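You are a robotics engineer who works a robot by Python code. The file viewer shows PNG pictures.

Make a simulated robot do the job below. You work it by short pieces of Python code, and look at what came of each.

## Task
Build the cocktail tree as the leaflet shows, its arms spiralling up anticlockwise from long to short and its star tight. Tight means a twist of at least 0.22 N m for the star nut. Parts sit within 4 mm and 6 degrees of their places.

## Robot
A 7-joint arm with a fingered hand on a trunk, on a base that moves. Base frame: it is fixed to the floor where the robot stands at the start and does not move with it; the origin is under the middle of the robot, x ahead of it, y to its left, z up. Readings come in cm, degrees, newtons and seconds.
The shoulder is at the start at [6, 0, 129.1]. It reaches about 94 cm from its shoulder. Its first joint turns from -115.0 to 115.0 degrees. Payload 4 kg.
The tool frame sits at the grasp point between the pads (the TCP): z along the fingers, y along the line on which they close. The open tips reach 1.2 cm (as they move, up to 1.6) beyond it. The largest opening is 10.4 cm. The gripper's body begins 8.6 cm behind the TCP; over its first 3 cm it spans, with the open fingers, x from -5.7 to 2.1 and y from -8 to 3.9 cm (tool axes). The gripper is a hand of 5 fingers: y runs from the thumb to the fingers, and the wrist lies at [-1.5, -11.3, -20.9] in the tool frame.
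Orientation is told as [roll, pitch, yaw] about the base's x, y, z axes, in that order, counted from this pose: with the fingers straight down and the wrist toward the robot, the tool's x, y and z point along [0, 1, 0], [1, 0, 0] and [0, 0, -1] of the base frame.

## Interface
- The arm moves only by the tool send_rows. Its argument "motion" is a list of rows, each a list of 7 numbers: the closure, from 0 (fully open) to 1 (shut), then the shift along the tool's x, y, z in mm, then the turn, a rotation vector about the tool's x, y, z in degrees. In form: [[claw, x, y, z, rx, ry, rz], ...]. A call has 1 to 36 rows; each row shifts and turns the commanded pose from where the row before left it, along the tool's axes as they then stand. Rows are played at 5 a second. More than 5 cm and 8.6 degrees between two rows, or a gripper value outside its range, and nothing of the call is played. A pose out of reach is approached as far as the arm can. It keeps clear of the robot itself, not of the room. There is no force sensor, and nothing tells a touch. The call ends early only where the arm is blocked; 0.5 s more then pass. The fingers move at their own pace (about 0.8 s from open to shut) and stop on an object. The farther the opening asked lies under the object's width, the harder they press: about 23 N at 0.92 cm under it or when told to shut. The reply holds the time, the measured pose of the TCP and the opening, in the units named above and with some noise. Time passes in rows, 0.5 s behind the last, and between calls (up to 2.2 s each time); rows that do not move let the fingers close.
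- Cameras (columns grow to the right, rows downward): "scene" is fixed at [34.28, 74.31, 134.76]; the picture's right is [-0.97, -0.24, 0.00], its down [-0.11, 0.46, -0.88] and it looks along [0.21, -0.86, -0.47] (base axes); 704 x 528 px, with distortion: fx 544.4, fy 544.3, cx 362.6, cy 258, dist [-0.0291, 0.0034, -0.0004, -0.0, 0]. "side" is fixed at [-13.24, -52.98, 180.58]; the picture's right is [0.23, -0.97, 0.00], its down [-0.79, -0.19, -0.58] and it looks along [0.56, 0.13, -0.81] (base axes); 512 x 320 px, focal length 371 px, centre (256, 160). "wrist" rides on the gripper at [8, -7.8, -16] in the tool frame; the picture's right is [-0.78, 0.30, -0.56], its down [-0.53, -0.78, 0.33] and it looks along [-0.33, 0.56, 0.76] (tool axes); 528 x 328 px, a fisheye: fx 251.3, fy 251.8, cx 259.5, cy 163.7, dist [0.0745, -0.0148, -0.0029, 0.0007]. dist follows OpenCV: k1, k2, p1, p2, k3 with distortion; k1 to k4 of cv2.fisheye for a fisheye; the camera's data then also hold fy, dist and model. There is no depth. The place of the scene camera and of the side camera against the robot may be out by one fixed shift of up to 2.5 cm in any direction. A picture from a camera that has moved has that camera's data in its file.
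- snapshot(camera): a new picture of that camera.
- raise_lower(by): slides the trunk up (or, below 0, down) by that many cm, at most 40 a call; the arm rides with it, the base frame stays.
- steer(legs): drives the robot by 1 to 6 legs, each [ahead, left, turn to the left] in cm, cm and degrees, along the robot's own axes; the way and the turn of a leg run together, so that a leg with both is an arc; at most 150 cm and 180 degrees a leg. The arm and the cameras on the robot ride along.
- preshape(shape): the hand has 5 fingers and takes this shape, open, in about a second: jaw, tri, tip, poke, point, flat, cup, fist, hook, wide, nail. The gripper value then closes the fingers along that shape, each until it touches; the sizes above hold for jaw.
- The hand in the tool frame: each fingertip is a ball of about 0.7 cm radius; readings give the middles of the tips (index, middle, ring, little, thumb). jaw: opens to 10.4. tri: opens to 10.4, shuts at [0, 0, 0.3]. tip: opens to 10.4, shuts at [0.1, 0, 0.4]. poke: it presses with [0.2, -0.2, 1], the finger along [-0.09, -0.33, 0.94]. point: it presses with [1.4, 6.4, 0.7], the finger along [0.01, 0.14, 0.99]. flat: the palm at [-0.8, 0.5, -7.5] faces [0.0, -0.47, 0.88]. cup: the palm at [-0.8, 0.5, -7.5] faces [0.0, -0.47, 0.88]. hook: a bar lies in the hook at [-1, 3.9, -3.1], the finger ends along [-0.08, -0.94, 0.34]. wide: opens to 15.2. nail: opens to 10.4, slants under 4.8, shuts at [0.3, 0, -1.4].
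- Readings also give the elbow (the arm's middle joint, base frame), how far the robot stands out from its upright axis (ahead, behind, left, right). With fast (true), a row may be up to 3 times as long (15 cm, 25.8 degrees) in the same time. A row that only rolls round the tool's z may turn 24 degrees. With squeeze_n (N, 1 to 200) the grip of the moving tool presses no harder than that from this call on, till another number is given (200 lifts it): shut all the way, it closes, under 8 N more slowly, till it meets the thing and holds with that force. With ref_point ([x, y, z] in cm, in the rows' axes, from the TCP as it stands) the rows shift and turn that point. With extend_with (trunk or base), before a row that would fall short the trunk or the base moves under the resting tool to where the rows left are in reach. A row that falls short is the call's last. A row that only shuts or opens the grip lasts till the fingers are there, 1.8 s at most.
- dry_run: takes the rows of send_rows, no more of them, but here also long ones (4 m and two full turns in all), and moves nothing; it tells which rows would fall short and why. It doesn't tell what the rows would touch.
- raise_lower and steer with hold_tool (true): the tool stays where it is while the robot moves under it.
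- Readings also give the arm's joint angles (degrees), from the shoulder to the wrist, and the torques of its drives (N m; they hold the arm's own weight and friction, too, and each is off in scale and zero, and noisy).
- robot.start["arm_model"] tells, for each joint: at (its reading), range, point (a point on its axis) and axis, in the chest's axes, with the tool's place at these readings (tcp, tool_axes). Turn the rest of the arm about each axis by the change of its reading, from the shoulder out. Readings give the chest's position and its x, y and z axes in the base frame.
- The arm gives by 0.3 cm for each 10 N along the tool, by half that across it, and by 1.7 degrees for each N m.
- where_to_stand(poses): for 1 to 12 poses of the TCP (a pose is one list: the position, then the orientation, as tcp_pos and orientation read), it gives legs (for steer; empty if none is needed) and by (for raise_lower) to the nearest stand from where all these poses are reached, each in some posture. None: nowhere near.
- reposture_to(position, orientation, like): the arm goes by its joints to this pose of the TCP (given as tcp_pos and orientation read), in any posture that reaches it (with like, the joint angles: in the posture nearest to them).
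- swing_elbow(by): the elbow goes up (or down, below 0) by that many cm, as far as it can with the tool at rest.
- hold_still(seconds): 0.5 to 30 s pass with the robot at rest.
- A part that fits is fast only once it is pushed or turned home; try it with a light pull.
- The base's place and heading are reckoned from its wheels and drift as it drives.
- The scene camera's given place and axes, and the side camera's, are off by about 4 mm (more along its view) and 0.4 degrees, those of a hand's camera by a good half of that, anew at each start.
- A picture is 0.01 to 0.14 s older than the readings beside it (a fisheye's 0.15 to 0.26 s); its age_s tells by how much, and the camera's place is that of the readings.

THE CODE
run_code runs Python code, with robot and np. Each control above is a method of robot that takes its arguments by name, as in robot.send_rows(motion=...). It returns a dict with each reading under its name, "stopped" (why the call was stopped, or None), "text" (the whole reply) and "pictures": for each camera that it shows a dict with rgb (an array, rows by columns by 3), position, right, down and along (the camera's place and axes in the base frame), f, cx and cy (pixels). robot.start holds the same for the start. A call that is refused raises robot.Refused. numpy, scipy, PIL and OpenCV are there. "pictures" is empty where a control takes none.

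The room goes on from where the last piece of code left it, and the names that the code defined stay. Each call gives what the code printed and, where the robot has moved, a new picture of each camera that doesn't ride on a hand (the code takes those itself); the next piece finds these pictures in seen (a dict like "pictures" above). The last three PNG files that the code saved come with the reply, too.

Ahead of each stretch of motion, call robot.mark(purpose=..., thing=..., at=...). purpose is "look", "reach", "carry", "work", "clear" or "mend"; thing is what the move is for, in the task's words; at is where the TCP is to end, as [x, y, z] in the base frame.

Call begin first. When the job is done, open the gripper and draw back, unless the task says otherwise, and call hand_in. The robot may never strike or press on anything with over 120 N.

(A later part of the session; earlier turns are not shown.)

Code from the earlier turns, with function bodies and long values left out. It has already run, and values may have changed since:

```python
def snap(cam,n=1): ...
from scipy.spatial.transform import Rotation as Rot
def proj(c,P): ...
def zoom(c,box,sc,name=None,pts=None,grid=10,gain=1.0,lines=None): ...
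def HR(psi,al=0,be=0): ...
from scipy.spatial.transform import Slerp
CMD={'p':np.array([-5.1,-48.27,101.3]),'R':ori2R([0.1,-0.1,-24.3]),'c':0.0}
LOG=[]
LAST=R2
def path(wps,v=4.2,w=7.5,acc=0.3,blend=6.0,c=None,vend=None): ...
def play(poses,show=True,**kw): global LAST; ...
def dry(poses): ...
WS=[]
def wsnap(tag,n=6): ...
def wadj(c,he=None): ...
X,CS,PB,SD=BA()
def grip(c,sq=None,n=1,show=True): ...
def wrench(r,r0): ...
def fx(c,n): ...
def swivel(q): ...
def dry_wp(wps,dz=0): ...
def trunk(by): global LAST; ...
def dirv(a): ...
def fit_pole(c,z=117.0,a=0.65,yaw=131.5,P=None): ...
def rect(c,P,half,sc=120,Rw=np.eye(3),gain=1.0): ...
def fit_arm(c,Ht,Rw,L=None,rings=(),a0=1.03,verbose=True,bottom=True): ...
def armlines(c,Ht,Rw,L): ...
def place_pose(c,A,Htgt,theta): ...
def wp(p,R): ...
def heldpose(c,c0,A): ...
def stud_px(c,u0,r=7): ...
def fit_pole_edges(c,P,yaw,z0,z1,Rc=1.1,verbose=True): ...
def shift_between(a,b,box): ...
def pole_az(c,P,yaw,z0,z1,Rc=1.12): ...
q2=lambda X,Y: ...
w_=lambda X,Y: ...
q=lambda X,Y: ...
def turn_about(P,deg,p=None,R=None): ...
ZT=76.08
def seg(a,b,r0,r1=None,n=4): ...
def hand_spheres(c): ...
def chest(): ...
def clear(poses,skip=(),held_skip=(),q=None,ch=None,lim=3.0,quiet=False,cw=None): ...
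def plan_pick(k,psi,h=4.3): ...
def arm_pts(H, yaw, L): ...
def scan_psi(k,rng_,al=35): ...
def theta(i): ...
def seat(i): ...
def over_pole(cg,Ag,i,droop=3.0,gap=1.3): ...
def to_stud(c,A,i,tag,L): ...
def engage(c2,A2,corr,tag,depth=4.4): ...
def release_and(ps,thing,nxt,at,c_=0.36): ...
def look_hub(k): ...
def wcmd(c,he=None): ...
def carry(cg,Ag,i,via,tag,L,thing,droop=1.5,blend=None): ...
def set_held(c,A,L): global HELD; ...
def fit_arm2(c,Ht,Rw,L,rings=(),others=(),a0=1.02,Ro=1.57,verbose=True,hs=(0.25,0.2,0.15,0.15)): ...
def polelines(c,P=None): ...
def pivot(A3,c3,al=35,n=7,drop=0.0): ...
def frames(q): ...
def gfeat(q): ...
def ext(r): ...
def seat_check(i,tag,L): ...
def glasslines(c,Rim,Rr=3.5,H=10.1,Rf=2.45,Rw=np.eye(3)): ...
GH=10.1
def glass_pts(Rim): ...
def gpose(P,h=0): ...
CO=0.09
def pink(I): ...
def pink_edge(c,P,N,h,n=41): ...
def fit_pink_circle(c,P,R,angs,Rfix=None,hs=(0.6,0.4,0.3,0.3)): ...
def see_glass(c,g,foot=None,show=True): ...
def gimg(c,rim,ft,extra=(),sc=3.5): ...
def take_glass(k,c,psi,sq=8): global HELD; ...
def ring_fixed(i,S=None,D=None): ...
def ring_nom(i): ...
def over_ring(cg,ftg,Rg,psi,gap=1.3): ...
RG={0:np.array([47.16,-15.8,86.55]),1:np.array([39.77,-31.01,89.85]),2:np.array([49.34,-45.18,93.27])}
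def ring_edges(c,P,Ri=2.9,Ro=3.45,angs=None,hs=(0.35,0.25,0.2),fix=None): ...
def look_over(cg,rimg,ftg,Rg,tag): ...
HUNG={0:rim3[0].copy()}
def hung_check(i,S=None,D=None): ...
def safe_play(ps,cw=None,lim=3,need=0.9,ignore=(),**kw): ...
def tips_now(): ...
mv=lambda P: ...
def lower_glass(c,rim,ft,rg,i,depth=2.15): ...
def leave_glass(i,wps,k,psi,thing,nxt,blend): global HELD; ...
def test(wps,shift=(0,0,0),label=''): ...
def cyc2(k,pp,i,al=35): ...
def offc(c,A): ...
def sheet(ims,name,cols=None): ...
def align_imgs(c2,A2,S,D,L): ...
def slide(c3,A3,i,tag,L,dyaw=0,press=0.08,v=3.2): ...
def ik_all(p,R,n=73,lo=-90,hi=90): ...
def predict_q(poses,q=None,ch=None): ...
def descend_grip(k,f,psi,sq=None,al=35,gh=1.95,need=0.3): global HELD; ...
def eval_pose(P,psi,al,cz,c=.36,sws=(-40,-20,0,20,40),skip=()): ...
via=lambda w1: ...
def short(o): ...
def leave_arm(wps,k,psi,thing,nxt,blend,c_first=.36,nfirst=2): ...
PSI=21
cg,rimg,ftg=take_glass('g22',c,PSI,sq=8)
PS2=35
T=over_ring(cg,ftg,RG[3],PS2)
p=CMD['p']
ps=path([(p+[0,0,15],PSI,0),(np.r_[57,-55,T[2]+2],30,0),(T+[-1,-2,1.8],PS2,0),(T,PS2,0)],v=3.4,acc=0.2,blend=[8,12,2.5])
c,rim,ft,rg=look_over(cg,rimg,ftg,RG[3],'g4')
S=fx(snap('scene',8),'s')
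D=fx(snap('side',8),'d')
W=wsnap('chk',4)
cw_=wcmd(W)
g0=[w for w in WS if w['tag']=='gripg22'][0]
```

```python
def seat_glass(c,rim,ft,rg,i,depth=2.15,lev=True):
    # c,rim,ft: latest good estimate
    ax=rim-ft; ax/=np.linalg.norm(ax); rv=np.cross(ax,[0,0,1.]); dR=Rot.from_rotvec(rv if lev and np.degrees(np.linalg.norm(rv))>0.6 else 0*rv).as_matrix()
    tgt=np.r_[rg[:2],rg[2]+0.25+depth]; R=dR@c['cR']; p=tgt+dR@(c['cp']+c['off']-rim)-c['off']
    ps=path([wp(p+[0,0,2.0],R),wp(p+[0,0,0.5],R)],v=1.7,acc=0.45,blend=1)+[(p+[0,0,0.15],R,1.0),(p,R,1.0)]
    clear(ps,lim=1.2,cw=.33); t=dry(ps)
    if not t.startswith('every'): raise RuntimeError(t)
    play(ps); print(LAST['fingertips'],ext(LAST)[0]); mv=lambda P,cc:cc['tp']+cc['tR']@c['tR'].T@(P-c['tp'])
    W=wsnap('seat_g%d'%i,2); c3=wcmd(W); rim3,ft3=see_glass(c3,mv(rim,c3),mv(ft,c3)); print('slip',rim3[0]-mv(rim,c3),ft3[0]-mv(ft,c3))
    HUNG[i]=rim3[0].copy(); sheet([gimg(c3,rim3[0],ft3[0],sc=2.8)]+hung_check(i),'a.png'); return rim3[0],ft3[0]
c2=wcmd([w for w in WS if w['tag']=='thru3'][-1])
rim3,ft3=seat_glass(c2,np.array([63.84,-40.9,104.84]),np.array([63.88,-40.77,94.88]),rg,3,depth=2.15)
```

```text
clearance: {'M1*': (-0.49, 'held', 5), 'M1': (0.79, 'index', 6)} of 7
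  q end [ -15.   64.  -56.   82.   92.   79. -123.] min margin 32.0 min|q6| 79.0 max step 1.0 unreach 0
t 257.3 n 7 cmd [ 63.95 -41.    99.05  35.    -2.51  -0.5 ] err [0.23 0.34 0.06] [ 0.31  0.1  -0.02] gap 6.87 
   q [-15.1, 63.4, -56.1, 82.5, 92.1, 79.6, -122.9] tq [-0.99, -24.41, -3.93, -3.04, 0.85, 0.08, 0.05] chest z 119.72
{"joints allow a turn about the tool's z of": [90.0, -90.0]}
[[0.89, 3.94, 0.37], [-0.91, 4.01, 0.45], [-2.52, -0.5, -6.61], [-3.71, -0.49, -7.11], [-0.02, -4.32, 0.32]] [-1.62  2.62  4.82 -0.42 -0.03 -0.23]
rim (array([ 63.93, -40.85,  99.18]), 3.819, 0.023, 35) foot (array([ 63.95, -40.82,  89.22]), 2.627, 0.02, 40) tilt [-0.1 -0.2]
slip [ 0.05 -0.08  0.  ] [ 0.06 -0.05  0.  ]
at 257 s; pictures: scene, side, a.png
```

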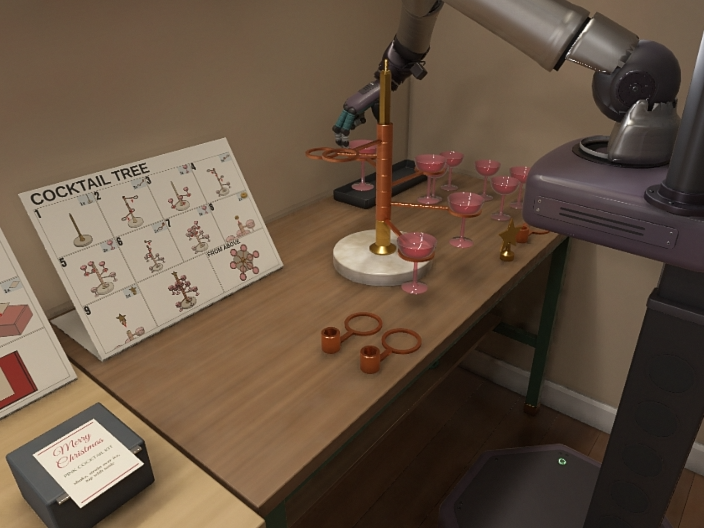

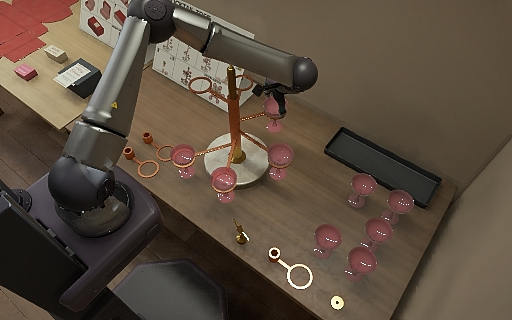

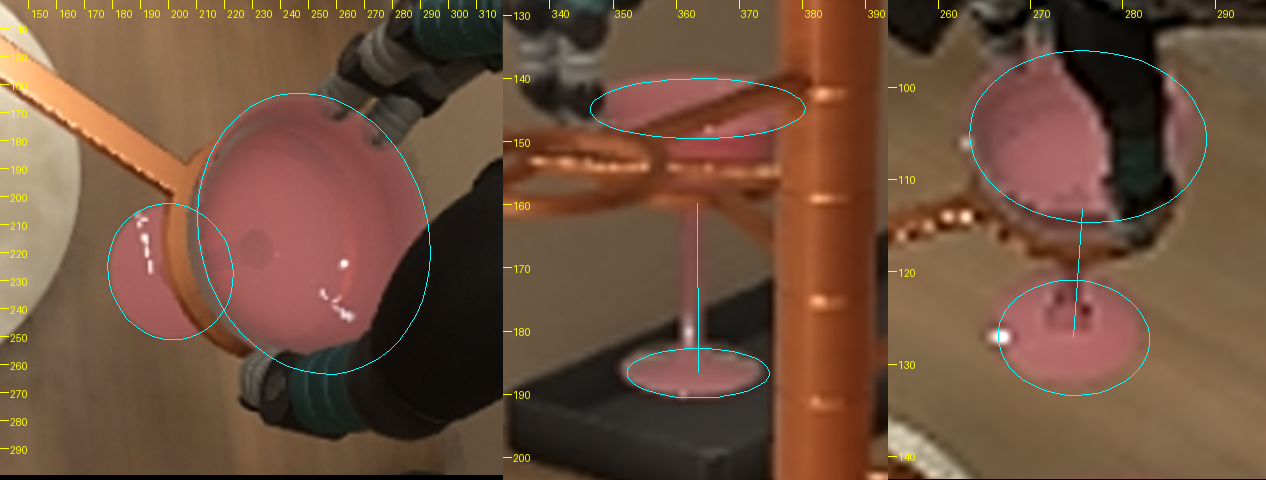

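```python
p=CMD['p']; PSI=25
c=leave_glass(3,[(p+[0,0,6],35,0),(np.r_[52,-52,105],30,0)],'g12',PSI,'fourth glass','fifth glass',[3.5,10,8])
rim,ft=see_glass(c,np.r_[PB['g12'][:2],ZT+GH]); sheet([gimg(c,rim[0],ft[0],sc=2.8)]+hung_check(3),'a.png'); print(LAST['elbow'])
```

```text
clearance: {'G4': (0.93, 'index', 0), 'g12': (1.95, 'index', 15), 'pole': (2.03, 'ARM', 0), 'M1': (2.18, 'index', 0)} of 16
  q end [  34.   77.  -49.   69.   82.   88. -145.] min margin 22.0 min|q6| 80.0 max step 5.0 unreach 0
clearance: {'g12': (0.84, 'index', 0), 'g13': (2.19, 'thumb', 0)} of 1
  q end [  31.   84.  -56.   68.   92.   92. -146.] min margin 23.0 min|q6| 92.0 max step 0 unreach 0
{"joints allow a turn about the tool's z of": [90.0, -90.0]}
t 263.4 n 16 cmd [ 31.95 -62.58  88.75  25.     0.     0.  ] err [ 0.28  0.34 -0.08] [ 0.49 -0.1   0.1 ] gap 9.62 
   q [30.4, 79.9, -55.5, 69.9, 88.6, 92.8, -145.5] tq [-2.48, -29.24, -4.04, -2.49, 0.5, 0.66, 0.04] chest z 119.73
{"joints allow a turn about the tool's z of": [360.0, -50.0]}
rim (array([ 31.79, -62.5 ,  86.18]), 3.816, 0.028, 43) foot (array([ 31.88, -62.57,  76.23]), 2.631, 0.026, 34) tilt [-0.5  0.4]
[36.14, -40.67, 125.98]
at 263 s; pictures: scene, side, a.png
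```

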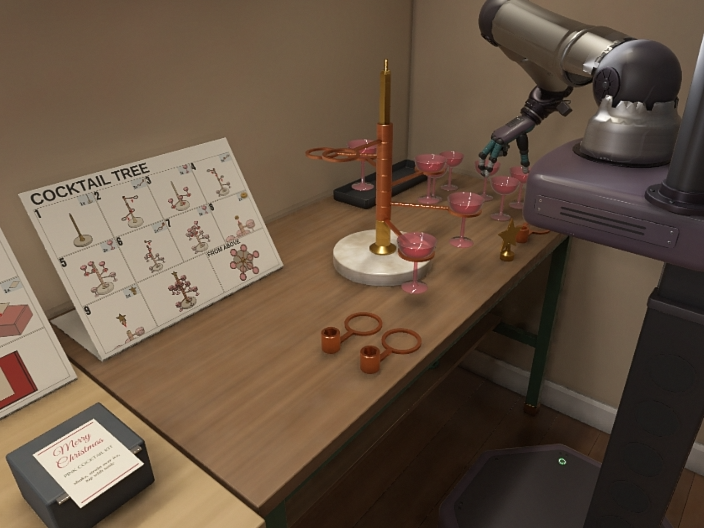

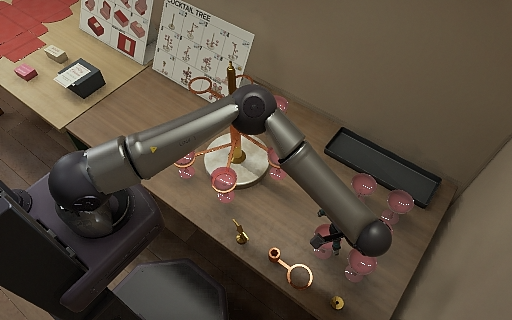

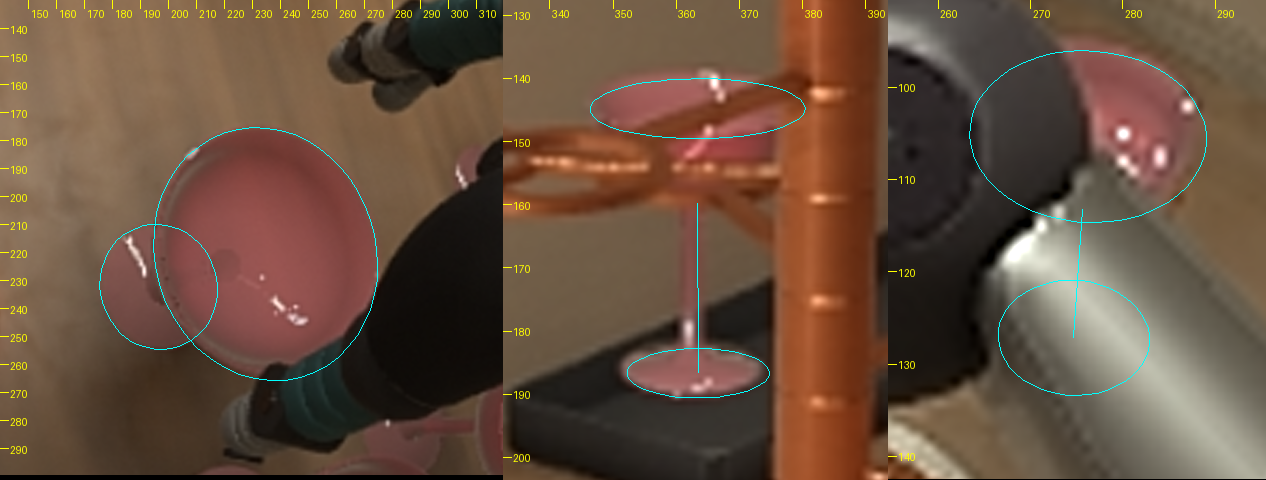

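```python
GD=0.72
cg,rimg,ftg=take_glass('g12',c,PSI,sq=8)
RG[4]=ring_nom(4); PS2=82
T=over_ring(cg,ftg,RG[4],PS2); print(T)
p=CMD['p']; ps=path([(p+[0,0,16],PSI,0),(np.r_[55,-54,T[2]+2],55,0),(np.r_[68,-40,T[2]+2.5],75,0),(T+[0,-2,1.8],PS2,0),(T,PS2,0)],v=3.4,acc=0.2,blend=[9,12,8,2.5])
r=clear(ps,cw=.3,lim=5); print(dry(ps+[(T-[0,0,9.3],HR(PS2),1)])); clear([(T-[0,0,9.3],HR(PS2),1)],cw=CO,lim=5);
```

```text
rim (array([ 31.79, -62.5 ,  86.18]), 3.816, 0.028, 43) foot (array([ 31.88, -62.57,  76.23]), 2.631, 0.026, 34) tilt [-0.5  0.4]
t 264.5 n 4 cmd [ 31.72 -62.74  85.81  25.     0.     0.  ] err [ 0.31  0.25 -0.06] [ 0.49 -0.1   0.2 ] gap 9.62 
   q [31.5, 83.2, -54.5, 67.9, 90.2, 91.4, -146.3] tq [-1.38, -27.81, -4.18, -2.49, 0.64, 0.59, 0.05] chest z 119.57
{"joints allow a turn about the tool's z of": [360.0, -50.0]}
rim (array([ 31.58, -62.6 ,  86.18]), 3.816, 0.014, 35) foot (array([ 31.79, -62.66,  76.23]), 2.622, 0.025, 27) tilt [-1.2  0.4]
t 266.4 n 1 cmd [ 31.72 -62.74  85.81  25.     0.     0.  ] err [ 0.38  0.35 -0.21] [ 0.49 -0.1   0.1 ] gap 6.63 
   q [31.5, 83.2, -54.5, 67.9, 90.3, 91.3, -146.3] tq [-1.91, -28.85, -3.89, -2.27, 0.6, 0.86, 0.09] chest z 119.57
{"joints allow a turn about the tool's z of": [360.0, -50.0]}
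[[0.84, 3.98, 0.37], [-0.91, 4.09, 0.36], [-2.52, -0.66, -5.89], [-3.57, -0.75, -6.37], [-0.04, -4.03, 0.33]]
rim (array([ 31.74, -62.62,  86.18]), 3.822, 0.022, 31) foot (array([ 31.82, -62.68,  76.23]), 2.628, 0.028, 33) tilt [-0.5  0.4]
[ 69.26 -29.07 111.41]
clearance: {'table*': (0.45, 'held', 0), 'M2*': (0.96, 'held', 25), 'g13*': (2.29, 'held', 0), 'g13': (2.53, 'thumb', 0), 'S3*': (4.29, 'held', 0), 'G4*': (4.71, 'held', 20)} of 26
  q end [ -15.   55.  -42.   57.   64.  100. -126.] min margin 8.0 min|q6| 91.0 max step 3.0 unreach 0
every row is in reach
clearance: {'M2*': (-0.02, 'held', 0), 'M2': (1.46, 'middle', 0), 'pole': (2.65, 'ARM', 0), 'G4': (4.1, 'thumb', 0), 'M3': (4.21, 'index', 0)} of 1
  q end [ -21.   67.  -54.   61.   77.   99. -135.] min margin 16.0 min|q6| 99.0 max step 0 unreach 0
at 266 s; pictures: scene, side, a.png
```

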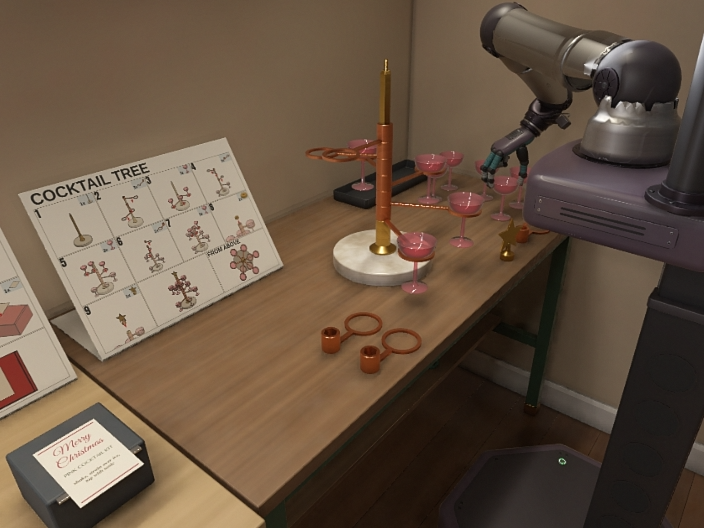

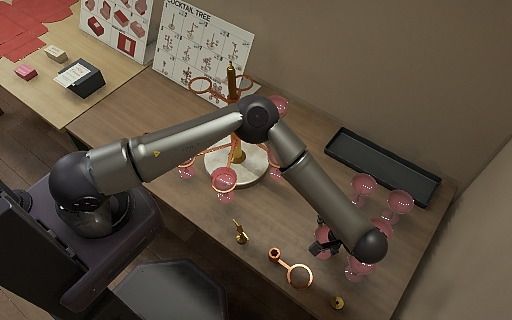

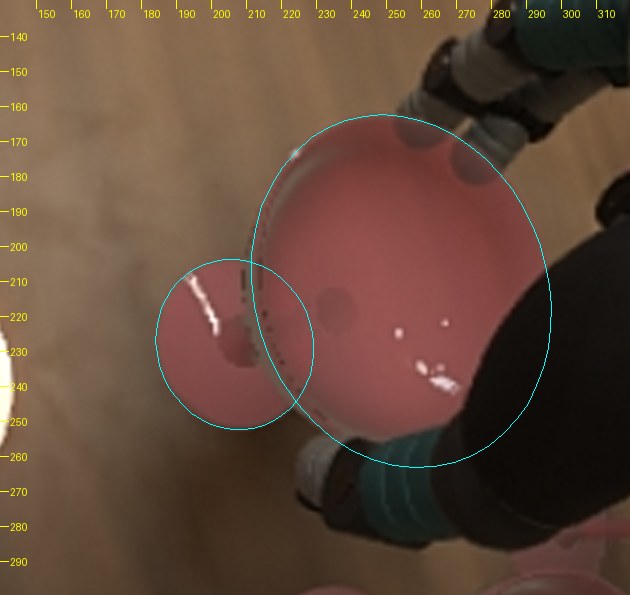

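```python
robot.mark(purpose='carry',thing='fifth glass',at=(T-[0,0,9]).round(1).tolist())
safe_play(ps,cw=.3,lim=4); print(LAST['fingertips'],LAST['elbow'],swivel(LAST['joint angles']))
c,rim,ft,rg=look_over(cg,rimg,ftg,RG[4],'g5')
```

```text
clearance: {'table*': (0.45, 'held', 0), 'M2*': (0.96, 'held', 25), 'g13*': (2.29, 'held', 0), 'g13': (2.53, 'thumb', 0)} of 26
  q end [ -15.   55.  -42.   57.   64.  100. -126.] min margin 8.0 min|q6| 91.0 max step 3.0 unreach 0
t 272.9 n 26 cmd [ 69.26 -29.07 111.41  82.     0.     0.  ] err [0.17 0.27 0.06] [ 0.37 -0.25 -0.  ] gap 6.41 
   q [-16.3, 55.4, -43.5, 57.5, 65.3, 101.1, -126.7] tq [-2.23, -27.51, -3.09, -5.09, 0.89, 0.72, 0.04] chest z 119.62
{"joints allow a turn about the tool's z of": [240.0, -30.0]}
[[0.89, 3.9, 0.44], [-0.94, 3.9, 0.35], [-2.46, -0.44, -6.42], [-3.69, -0.56, -6.97], [0.05, -4.09, 0.25]] [44.64, -16.52, 139.52] -35.469117960713085
rim (array([ 69.46, -28.94, 111.78]), 3.823, 0.027, 30) foot (array([ 69.62, -29.02, 101.83]), 2.648, 0.023, 41) tilt [-0.9  0.5]
slip rim [0.06 0.06 0.  ] foot [ 0.12 -0.07  0.  ] 
ring (array([ 69.59, -28.98, 100.15]), np.float64(3.266082018380155), np.float64(0.009967028449635259), np.int64(44)) expected [ 69.5  -28.96 100.15] foot-ring [ 0.03 -0.04  1.68]
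at 273 s; pictures: scene, side, a.png
```

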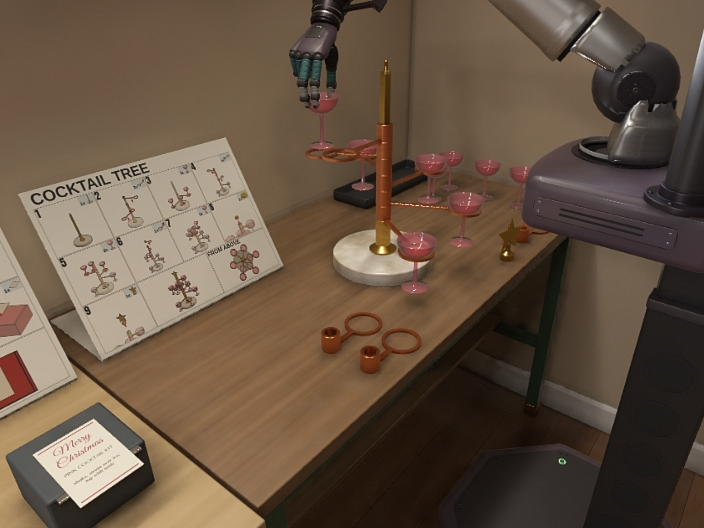

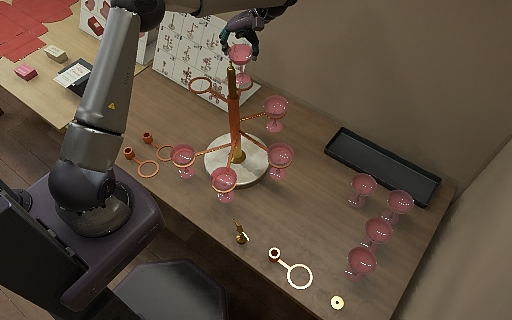

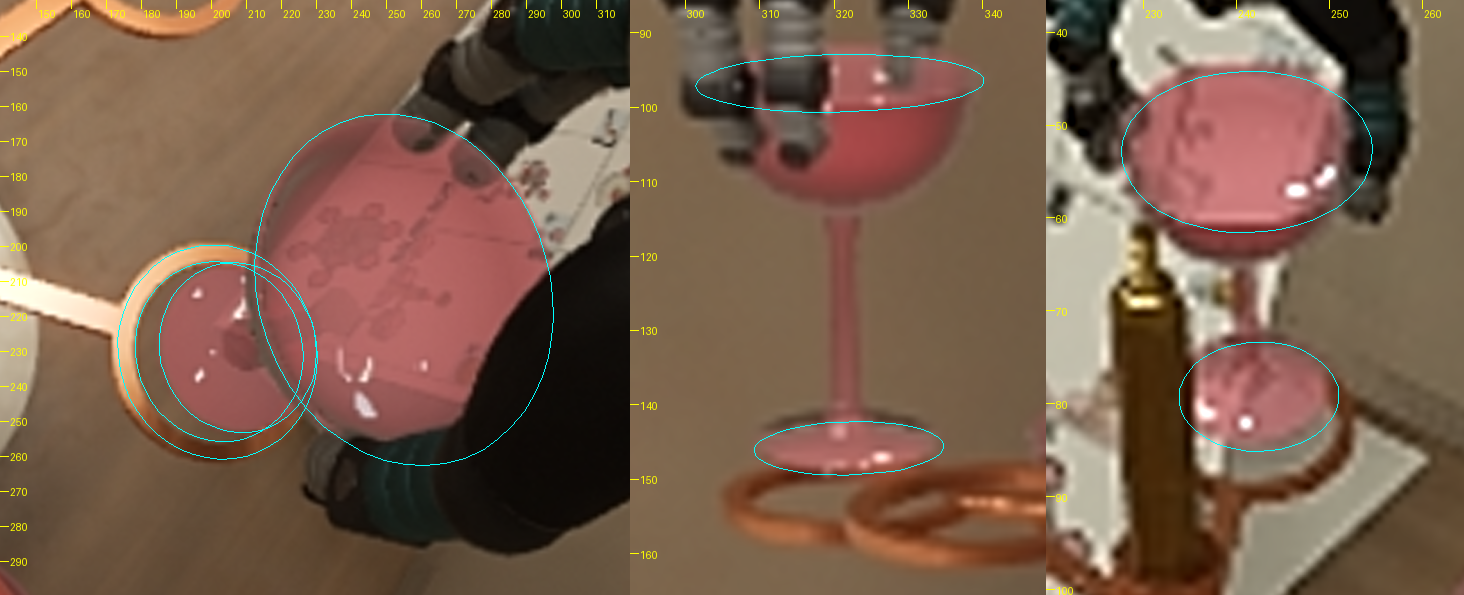

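```python
def stem_shift(c,c2,ft):
    u=proj(c,ft+[0,0,0.3])[0].round().astype(int); return shift_between(c,c2,(u[0]-8,u[1]-9,u[0]+6,u[1]+9))
def lower_glass(c,rim,ft,rg,i,depth=2.15):
    ax=rim-ft; ax/=np.linalg.norm(ax); rv=np.cross(ax,[0,0,1.]); dR=Rot.from_rotvec(rv if np.degrees(np.linalg.norm(rv))>0.7 else 0*rv).as_matrix()
    ft_t=np.r_[rg[:2],ft[2]]; R=dR@c['cR']; p=ft_t+dR@(c['cp']+c['off']-ft)-c['off']; h=ft[2]-rg[2]
    ps=[((p+CMD['p'])/2-[0,0,.05],Slerp([0,1],Rot.from_matrix([CMD['R'],R]))(0.5).as_matrix(),1.0)] if np.linalg.norm(p-CMD['p'])>0.35 else []
    ps+=[(p-[0,0,dz],R,1.0) for dz in (0.1,0.5,1.0,1.5,2.0,2.7,h+1.9)]
    play(ps); mv=lambda P,cc:cc['tp']+cc['tR']@c['tR'].T@(P-c['tp'])
    W=wsnap('thru%d'%i,2); c2=wcmd(W); rim2,ft2=see_glass(c2,mv(rim,c2),mv(ft,c2)); s1=rim2[0]-mv(rim,c2); s2=stem_shift(c,c2,ft); print('slip',s1,'stem px',s2)
    if np.linalg.norm(s1)>0.3 or np.linalg.norm(s2[0])>2.5: gimg(c2,rim2[0],mv(ft,c2)).save('a.png'); raise RuntimeError('glass slipped')
    return seat_glass(c2,mv(rim,c2),mv(ft,c2),rg,i,depth,lev=False)
rim3,ft3=lower_glass(c,rim,ft,rg,4,depth=2.2); print(LAST['elbow'])
```

```text
t 274.8 n 7 cmd [ 69.38 -29.11 107.83  82.     0.96  -0.36] err [0.14 0.35 0.1 ] [0.04 0.04 0.1 ] gap 6.47 
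   q [-15.8, 58.2, -41.9, 58.2, 65.1, 98.8, -128.0] tq [-2.4, -28.69, -2.14, -4.37, 0.91, 0.57, 0.16] chest z 119.62
{"joints allow a turn about the tool's z of": [240.0, -40.0]}
rim (array([ 69.5 , -28.82, 108.2 ]), 3.683, 0.032, 33) foot (array([ 69.87, -28.55,  98.25]), 2.632, 0.039, 31) tilt [-2.1 -1.6]
slip [-0.09  0.16  0.  ] stem px (array([-2.6 , -0.65], dtype=float32), 0.87)
Traceback (most recent call last):
  File "code116", line 12, in <module>
    rim3,ft3=lower_glass(c,rim,ft,rg,4,depth=2.2); print(LAST['elbow'])
             ~~~~~~~~~~~^^^^^^^^^^^^^^^^^^^^^^^^^
  File "code116", line 10, in lower_glass
    if np.linalg.norm(s1)>0.3 or np.linalg.norm(s2[0])>2.5: gimg(c2,rim2[0],mv(ft,c2)).save('a.png'); raise RuntimeError('glass slipped')
                                                                                                      ^^^^^^^^^^^^^^^^^^^^^^^^^^^^^^^^^^^
RuntimeError: glass slipped
at 275 s; pictures: scene, side, a.png
```

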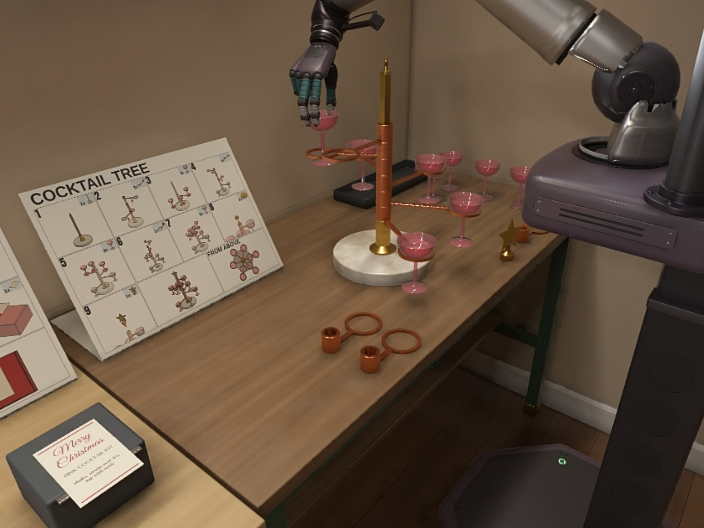

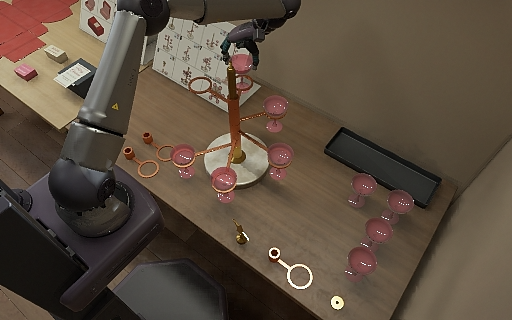

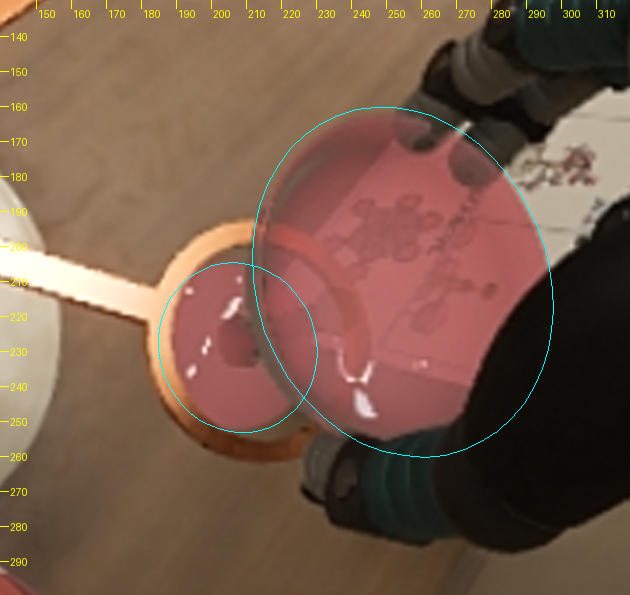

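```python
c2=wcmd([w for w in WS if w['tag']=='thru4'][-1]); mv2=lambda P,cc:cc['tp']+cc['tR']@c['tR'].T@(P-c['tp'])
rim3,ft3=seat_glass(c2,mv2(rim,c2),mv2(ft,c2),rg,4,depth=2.2,lev=False); print(LAST['elbow'])
```

```text
clearance: {'M2*': (-0.2, 'held', 5), 'M2': (0.65, 'middle', 6)} of 7
  q end [ -15.   63.  -41.   59.   67.   95. -132.] min margin 16.0 min|q6| 95.0 max step 1.0 unreach 0
t 276.5 n 7 cmd [ 69.38 -29.11 102.23  82.     0.96  -0.36] err [0.15 0.51 0.22] [0.04 0.04 0.1 ] gap 6.48 
   q [-16.0, 62.7, -41.1, 60.0, 66.9, 94.6, -131.7] tq [-1.23, -28.48, -2.61, -4.38, 0.86, 0.65, 0.08] chest z 119.59
{"joints allow a turn about the tool's z of": [250.0, -60.0]}
[[0.89, 3.9, 0.44], [-0.79, 4.03, 0.45], [-2.46, -0.44, -6.42], [-3.69, -0.56, -6.97], [0.02, -4.06, 0.31]] [-0.6   1.22  0.66 -0.27 -0.1  -0.12]
rim (array([ 69.51, -28.91, 102.6 ]), 3.734, 0.024, 32) foot (array([ 69.35, -28.96,  92.65]), 2.627, 0.018, 35) tilt [0.9 0.3]
slip [-0.08  0.08  0.  ] [-0.23  0.03  0.  ]
[46.66, -16.74, 135.43]
at 277 s; pictures: scene, side, a.png
```

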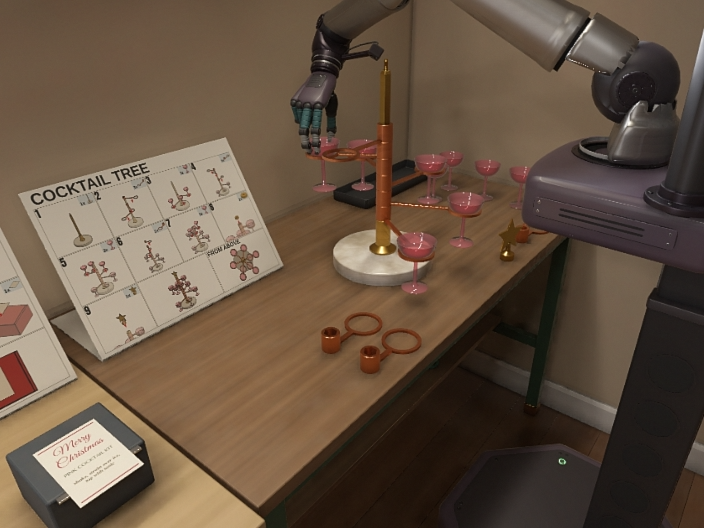

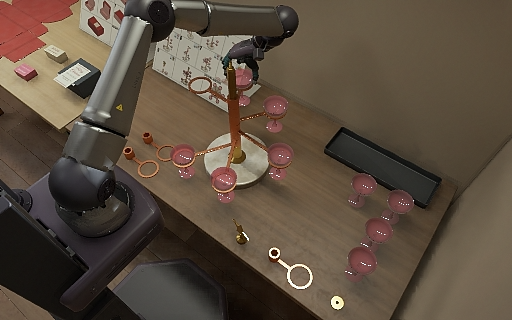

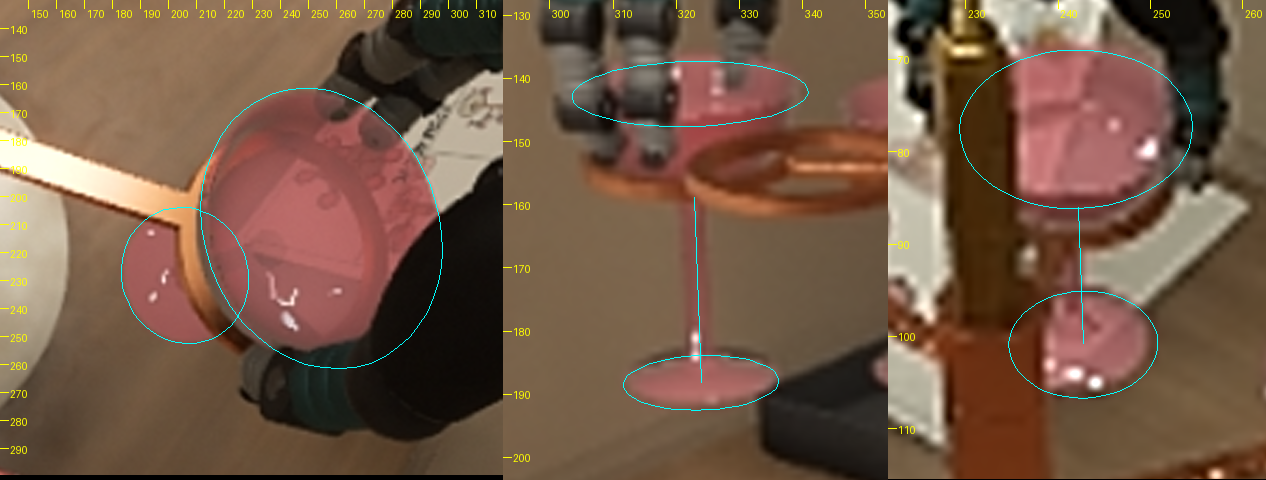

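```python
p=CMD['p']; PSI=4
c=leave_glass(4,[(p+[0,0,7],82,0),(np.r_[67,-47,108],55,0)],'g32',PSI,'fifth glass','sixth glass',[3.5,12,8])
rim,ft=see_glass(c,np.r_[PB['g32'][:2],ZT+GH]); sheet([gimg(c,rim[0],ft[0],sc=2.8)]+hung_check(4),'a.png'); print(LAST['elbow'])
```

```text
clearance: {'G5': (0.75, 'middle', 0), 'g32': (1.95, 'index', 17), 'M2': (2.08, 'middle', 0)} of 18
  q end [  33.   83.  -36.   39.   80.   68. -101.] min margin 17.0 min|q6| 68.0 max step 5.0 unreach 0
clearance: {'g32': (0.9, 'index', 0)} of 1
  q end [  33.   87.  -39.   36.   84.   68. -102.] min margin 34.0 min|q6| 68.0 max step 0 unreach 0
{"joints allow a turn about the tool's z of": [250.0, -60.0]}
t 283.0 n 18 cmd [ 51.17 -70.77  88.71   4.     0.     0.  ] err [ 0.27  0.38 -0.04] [ 0.41 -0.07  0.1 ] gap 9.58 
   q [30.0, 83.7, -43.1, 40.6, 87.2, 70.6, -102.0] tq [-2.69, -33.45, -2.01, -4.01, 0.9, 0.1, 0.19] chest z 119.47
{"joints allow a turn about the tool's z of": [160.0, -20.0]}
rim (array([ 51.2 , -70.77,  86.18]), 3.875, 0.032, 21) foot (array([ 51.25, -70.78,  76.23]), 2.658, 0.025, 39) tilt [-0.2  0. ]
[36.11, -40.36, 123.5]
at 283 s; pictures: scene, side, a.png
```

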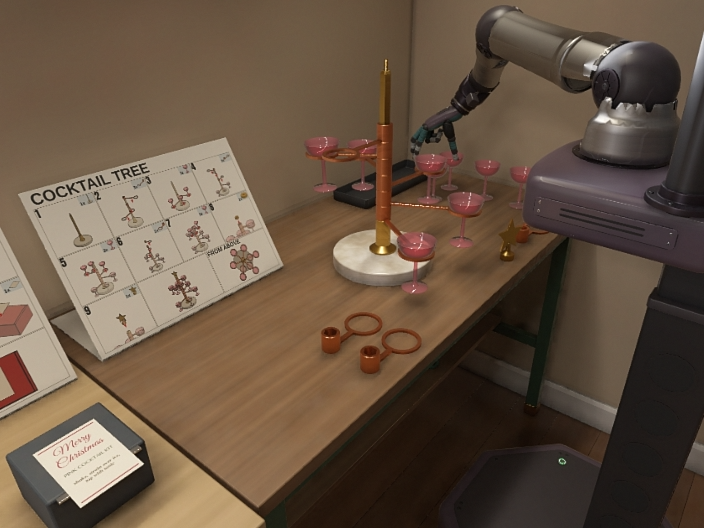

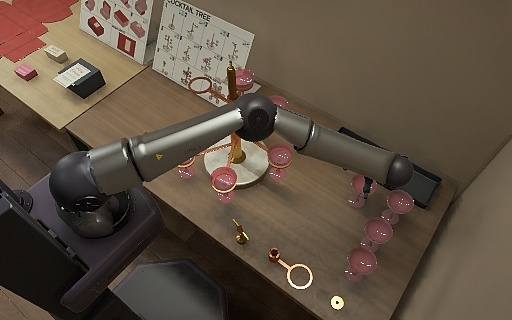

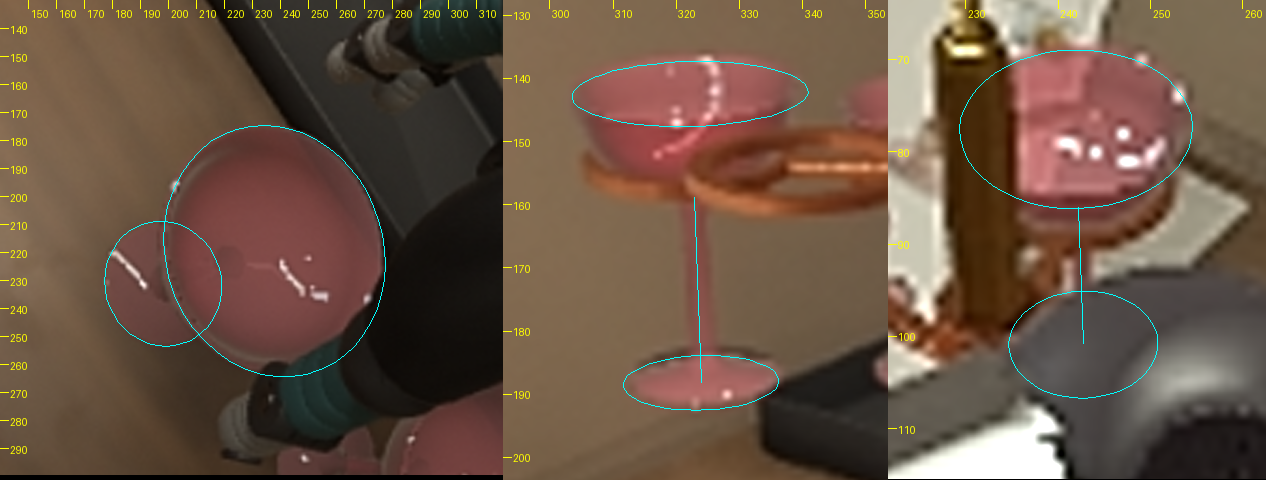

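```python
GD=0.68
cg,rimg,ftg=take_glass('g32',c,PSI,sq=8)
RG[5]=ring_nom(5); PS2=15
T=over_ring(cg,ftg,RG[5],PS2); print(T)
p=CMD['p']; ps=path([(p+[0,0,15],PSI,0),(np.r_[66,-48,T[2]+1.5],8,0),(np.r_[71,-27,T[2]+2.5],12,0),(T+[1.5,-1,1.8],PS2,0),(T,PS2,0)],v=3.4,acc=0.2,blend=[9,12,9,2.5])
r=clear(ps,cw=.3,lim=5); print(dry(ps+[(T-[0,0,9.3],HR(PS2),1)])); clear([(T-[0,0,9.3],HR(PS2),1)],cw=CO,lim=5)
bad={k:v for k,v in r.items() if v[0]<1.8 and v[2]>1 and k[0]!='M3'}
if not bad and LAST['finger_gap']>6.2:
    robot.mark(purpose='carry',thing='sixth glass',at=(T-[0,0,9]).round(1).tolist())
    safe_play(ps,cw=.3,lim=1); print(LAST['fingertips'],LAST['elbow'],swivel(LAST['joint angles']))
    c,rim,ft,rg=look_over(cg,rimg,ftg,RG[5],'g6')
```

```text
rim (array([ 51.2 , -70.77,  86.18]), 3.875, 0.032, 21) foot (array([ 51.25, -70.78,  76.23]), 2.658, 0.025, 39) tilt [-0.2  0. ]
t 284.1 n 4 cmd [ 51.11 -70.98  85.85   4.     0.     0.  ] err [ 0.35  0.37 -0.13] [ 0.41 -0.07  0.1 ] gap 9.58 
   q [31.4, 87.1, -41.9, 37.3, 87.2, 68.8, -102.1] tq [-1.56, -32.33, -1.49, -4.39, 0.93, 0.1, 0.1] chest z 119.47
{"joints allow a turn about the tool's z of": [80.0, -10.0]}
rim (array([ 50.97, -70.76,  86.18]), 3.82, 0.014, 15) foot (array([ 51.01, -70.86,  76.23]), 2.629, 0.026, 41) tilt [-0.2  0.6]
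t 286.0 n 1 cmd [ 51.11 -70.98  85.85   4.     0.     0.  ] err [ 0.34  0.36 -0.18] [0.4  0.03 0.1 ] gap 6.74 
   q [31.4, 87.2, -41.9, 37.3, 87.2, 68.8, -102.1] tq [-2.08, -33.22, -1.57, -4.54, 1.02, 0.16, 0.09] chest z 119.47
{"joints allow a turn about the tool's z of": [80.0, -10.0]}
[[0.9, 4.27, 0.32], [-0.91, 4.17, 0.4], [-2.51, -0.68, -5.86], [-3.64, -0.72, -6.47], [-0.02, -3.98, 0.33]]
rim (array([ 51.27, -70.78,  86.18]), 3.82, 0.015, 21) foot (array([ 51.08, -70.85,  76.23]), 2.636, 0.02, 41) tilt [1.1 0.4]
[ 62.27 -18.37 114.85]
clearance: {'table*': (0.45, 'held', 0), 'M3*': (1.06, 'held', 27), 'g33*': (3.23, 'held', 0), 'G5*': (4.61, 'held', 19), 'g33': (4.73, 'little', 0)} of 28
  q end [-67.  30. -75. 109.  73.  53. -81.] min margin 34.0 min|q6| 53.0 max step 6.0 unreach 0
every row is in reach
clearance: {'M3*': (0.09, 'held', 0), 'M3': (1.59, 'index', 0), 'pole': (3.92, 'palm', 0)} of 1
  q end [-29.  24. -25. 115.  74.  29. -93.] min margin 37.0 min|q6| 29.0 max step 0 unreach 0
clearance: {'table*': (0.45, 'held', 0)} of 28
  q end [-67.  30. -75. 109.  73.  53. -81.] min margin 34.0 min|q6| 53.0 max step 6.0 unreach 0
t 292.8 n 28 cmd [ 62.27 -18.37 114.85  15.     0.     0.  ] err [0.28 0.34 0.13] [ 0.29  0.08 -0.  ] gap 6.52 
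   q [-61.9, 22.9, -64.8, 108.9, 64.5, 46.0, -76.3] tq [-1.24, -13.58, -2.1, -5.68, 0.85, -0.15, 0.07] chest z 119.68
{"joints allow a turn about the tool's z of": [200.0, -170.0]}
[[0.92, 4.11, 0.36], [-0.94, 4.02, 0.47], [-2.5, -0.43, -6.61], [-3.65, -0.58, -7.0], [-0.02, -3.98, 0.33]] [26.85, -4.16, 151.78] -22.654274383531398
rim (array([ 62.64, -18.2 , 115.18]), 3.709, 0.034, 40) foot (array([ 62.35, -18.25, 105.23]), 2.63, 0.019, 40) tilt [1.7 0.3]
slip rim [ 0.21 -0.03  0.  ] foot [0.09 0.03 0.  ] 
ring (array([ 62.11, -18.59, 103.55]), np.float64(3.2281953792501112), np.float64(0.013970947775988654), np.int64(32)) expected [ 62.26 -18.28 103.55] foot-ring [0.24 0.34 1.68]
at 293 s; pictures: scene, side, a.png
```

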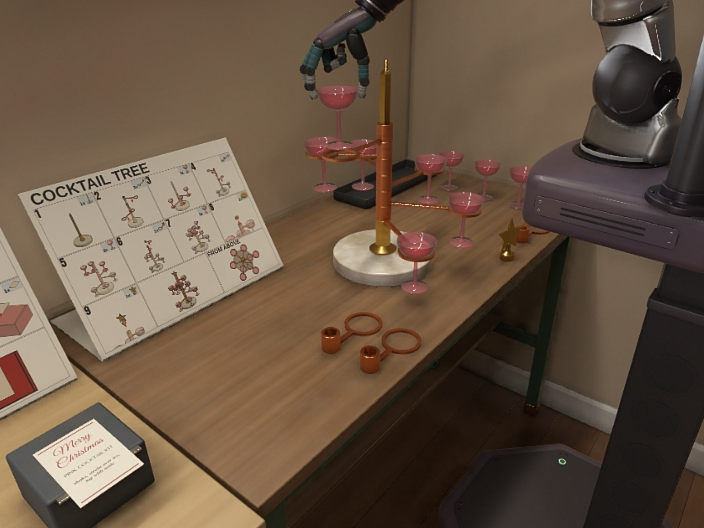

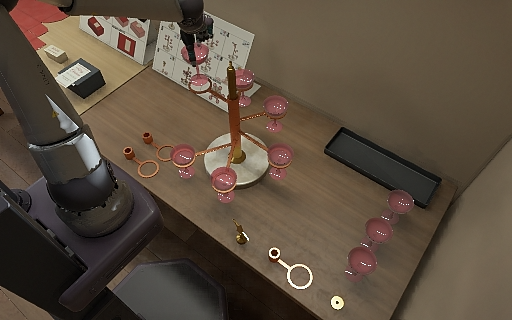

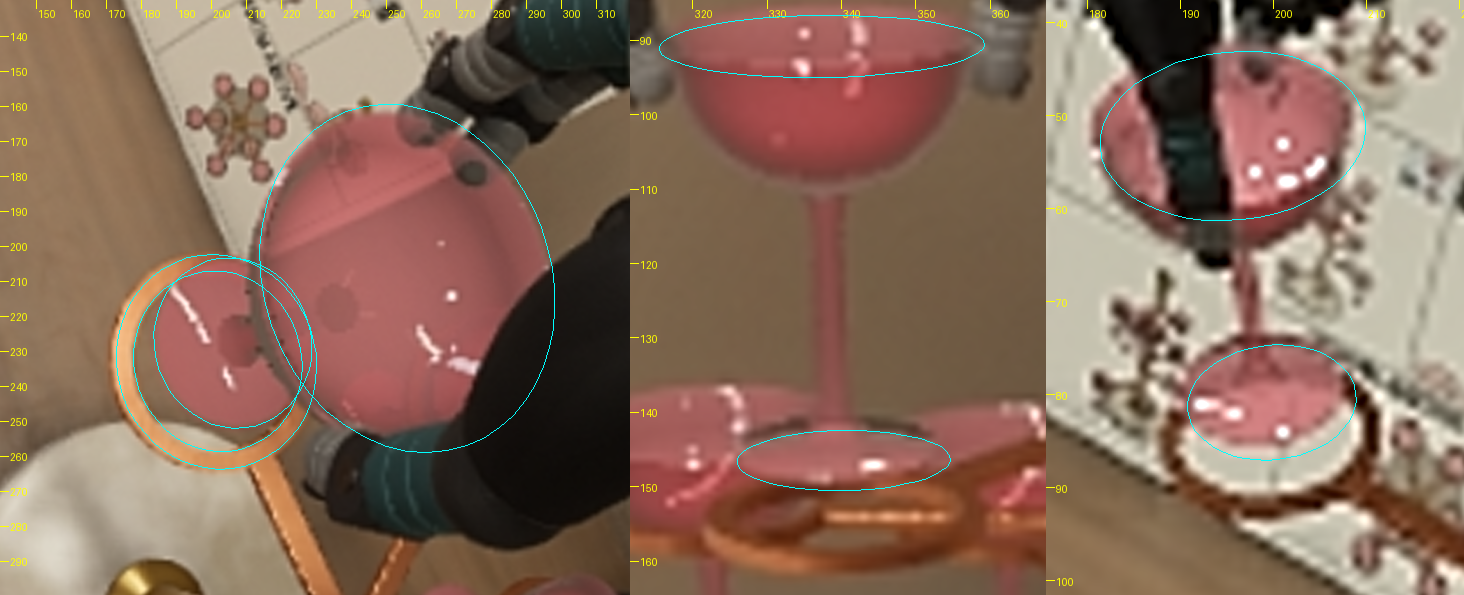

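```python
def lower_glass(c,rim,ft,rg,i,depth=2.15):
    ax=rim-ft; ax/=np.linalg.norm(ax); rv=np.cross(ax,[0,0,1.]); dR=Rot.from_rotvec(rv if np.degrees(np.linalg.norm(rv))>0.7 else 0*rv).as_matrix()
    ft_t=np.r_[rg[:2],ft[2]]; R=dR@c['cR']; p=ft_t+dR@(c['cp']+c['off']-ft)-c['off']; h=ft[2]-rg[2]
    ps=[((p+CMD['p'])/2-[0,0,.05],Slerp([0,1],Rot.from_matrix([CMD['R'],R]))(0.5).as_matrix(),1.0)] if np.linalg.norm(p-CMD['p'])>0.35 else []
    ps+=[(p-[0,0,dz],R,1.0) for dz in (0.1,0.5,1.0,1.5,2.0,2.7,h+1.9)]
    play(ps); mv=lambda P,cc:cc['tp']+cc['tR']@c['tR'].T@(P-c['tp'])
    W=wsnap('thru%d'%i,2); c2=wcmd(W); rim2,ft2=see_glass(c2,mv(rim,c2),mv(ft,c2)); s1=rim2[0]-mv(rim,c2); s2=stem_shift(c,c2,ft); print('slip',s1,'stem px',s2)
    if np.linalg.norm(s1)>0.35 or np.linalg.norm(s2[0])>4: gimg(c2,rim2[0],mv(ft,c2)).save('a.png'); raise RuntimeError('glass slipped')
    return seat_glass(c2,mv(rim,c2),mv(ft,c2),rg,i,depth,lev=False)
rim=np.array([62.52,-18.19,rim[2]])
rim3,ft3=lower_glass(c,rim,ft,rg,5,depth=2.1); print(LAST['elbow'])
```

```text
t 294.8 n 8 cmd [ 61.87 -18.77 111.27  15.     0.07  -1.02] err [0.24 0.21 0.22] [0.12 0.05 0.1 ] gap 6.58 
   q [-56.9, 25.5, -60.2, 112.7, 73.7, 43.8, -86.6] tq [-1.33, -14.97, -2.24, -5.24, 0.97, -0.19, 0.1] chest z 119.7
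{"joints allow a turn about the tool's z of": [220.0, -180.0]}
rim (array([ 62.15, -18.68, 111.6 ]), 3.82, 0.026, 35) foot (array([ 62.42, -18.62, 101.65]), 2.627, 0.061, 40) tilt [-1.5 -0.3]
slip [ 0.04 -0.09  0.  ] stem px (array([-0.08,  0.02], dtype=float32), 0.584)
clearance: {'M3*': (-0.4, 'held', 4), 'M3': (0.49, 'index', 6)} of 7
  q end [ -49.   31.  -51.  116.   87.   41. -100.] min margin 36.0 min|q6| 41.0 max step 4.0 unreach 0
t 296.5 n 7 cmd [ 61.87 -18.77 105.57  15.     0.07  -1.02] err [0.31 0.47 0.35] [ 0.14 -0.05  0.1 ] gap 6.58 
   q [-51.1, 31.7, -53.2, 115.6, 87.0, 42.1, -99.0] tq [-0.35, -14.33, -2.78, -3.86, 0.42, -0.14, 0.0] chest z 119.65
{"joints allow a turn about the tool's z of": [230.0, -190.0]}
[[0.92, 4.11, 0.36], [-0.88, 4.08, 0.4], [-2.5, -0.43, -6.61], [-3.65, -0.58, -7.0], [0.06, -4.01, 0.22]] [-3.05  3.87  6.79 -0.57 -0.23 -0.41]
rim (array([ 62.18, -18.68, 105.9 ]), 3.821, 0.028, 33) foot (array([ 62.17, -18.57,  95.95]), 2.615, 0.033, 39) tilt [ 0.1 -0.7]
slip [ 0.07 -0.1   0.  ] [0.06 0.02 0.  ]
[32.32, -4.1, 149.36]
at 297 s; pictures: scene, side, a.png
```

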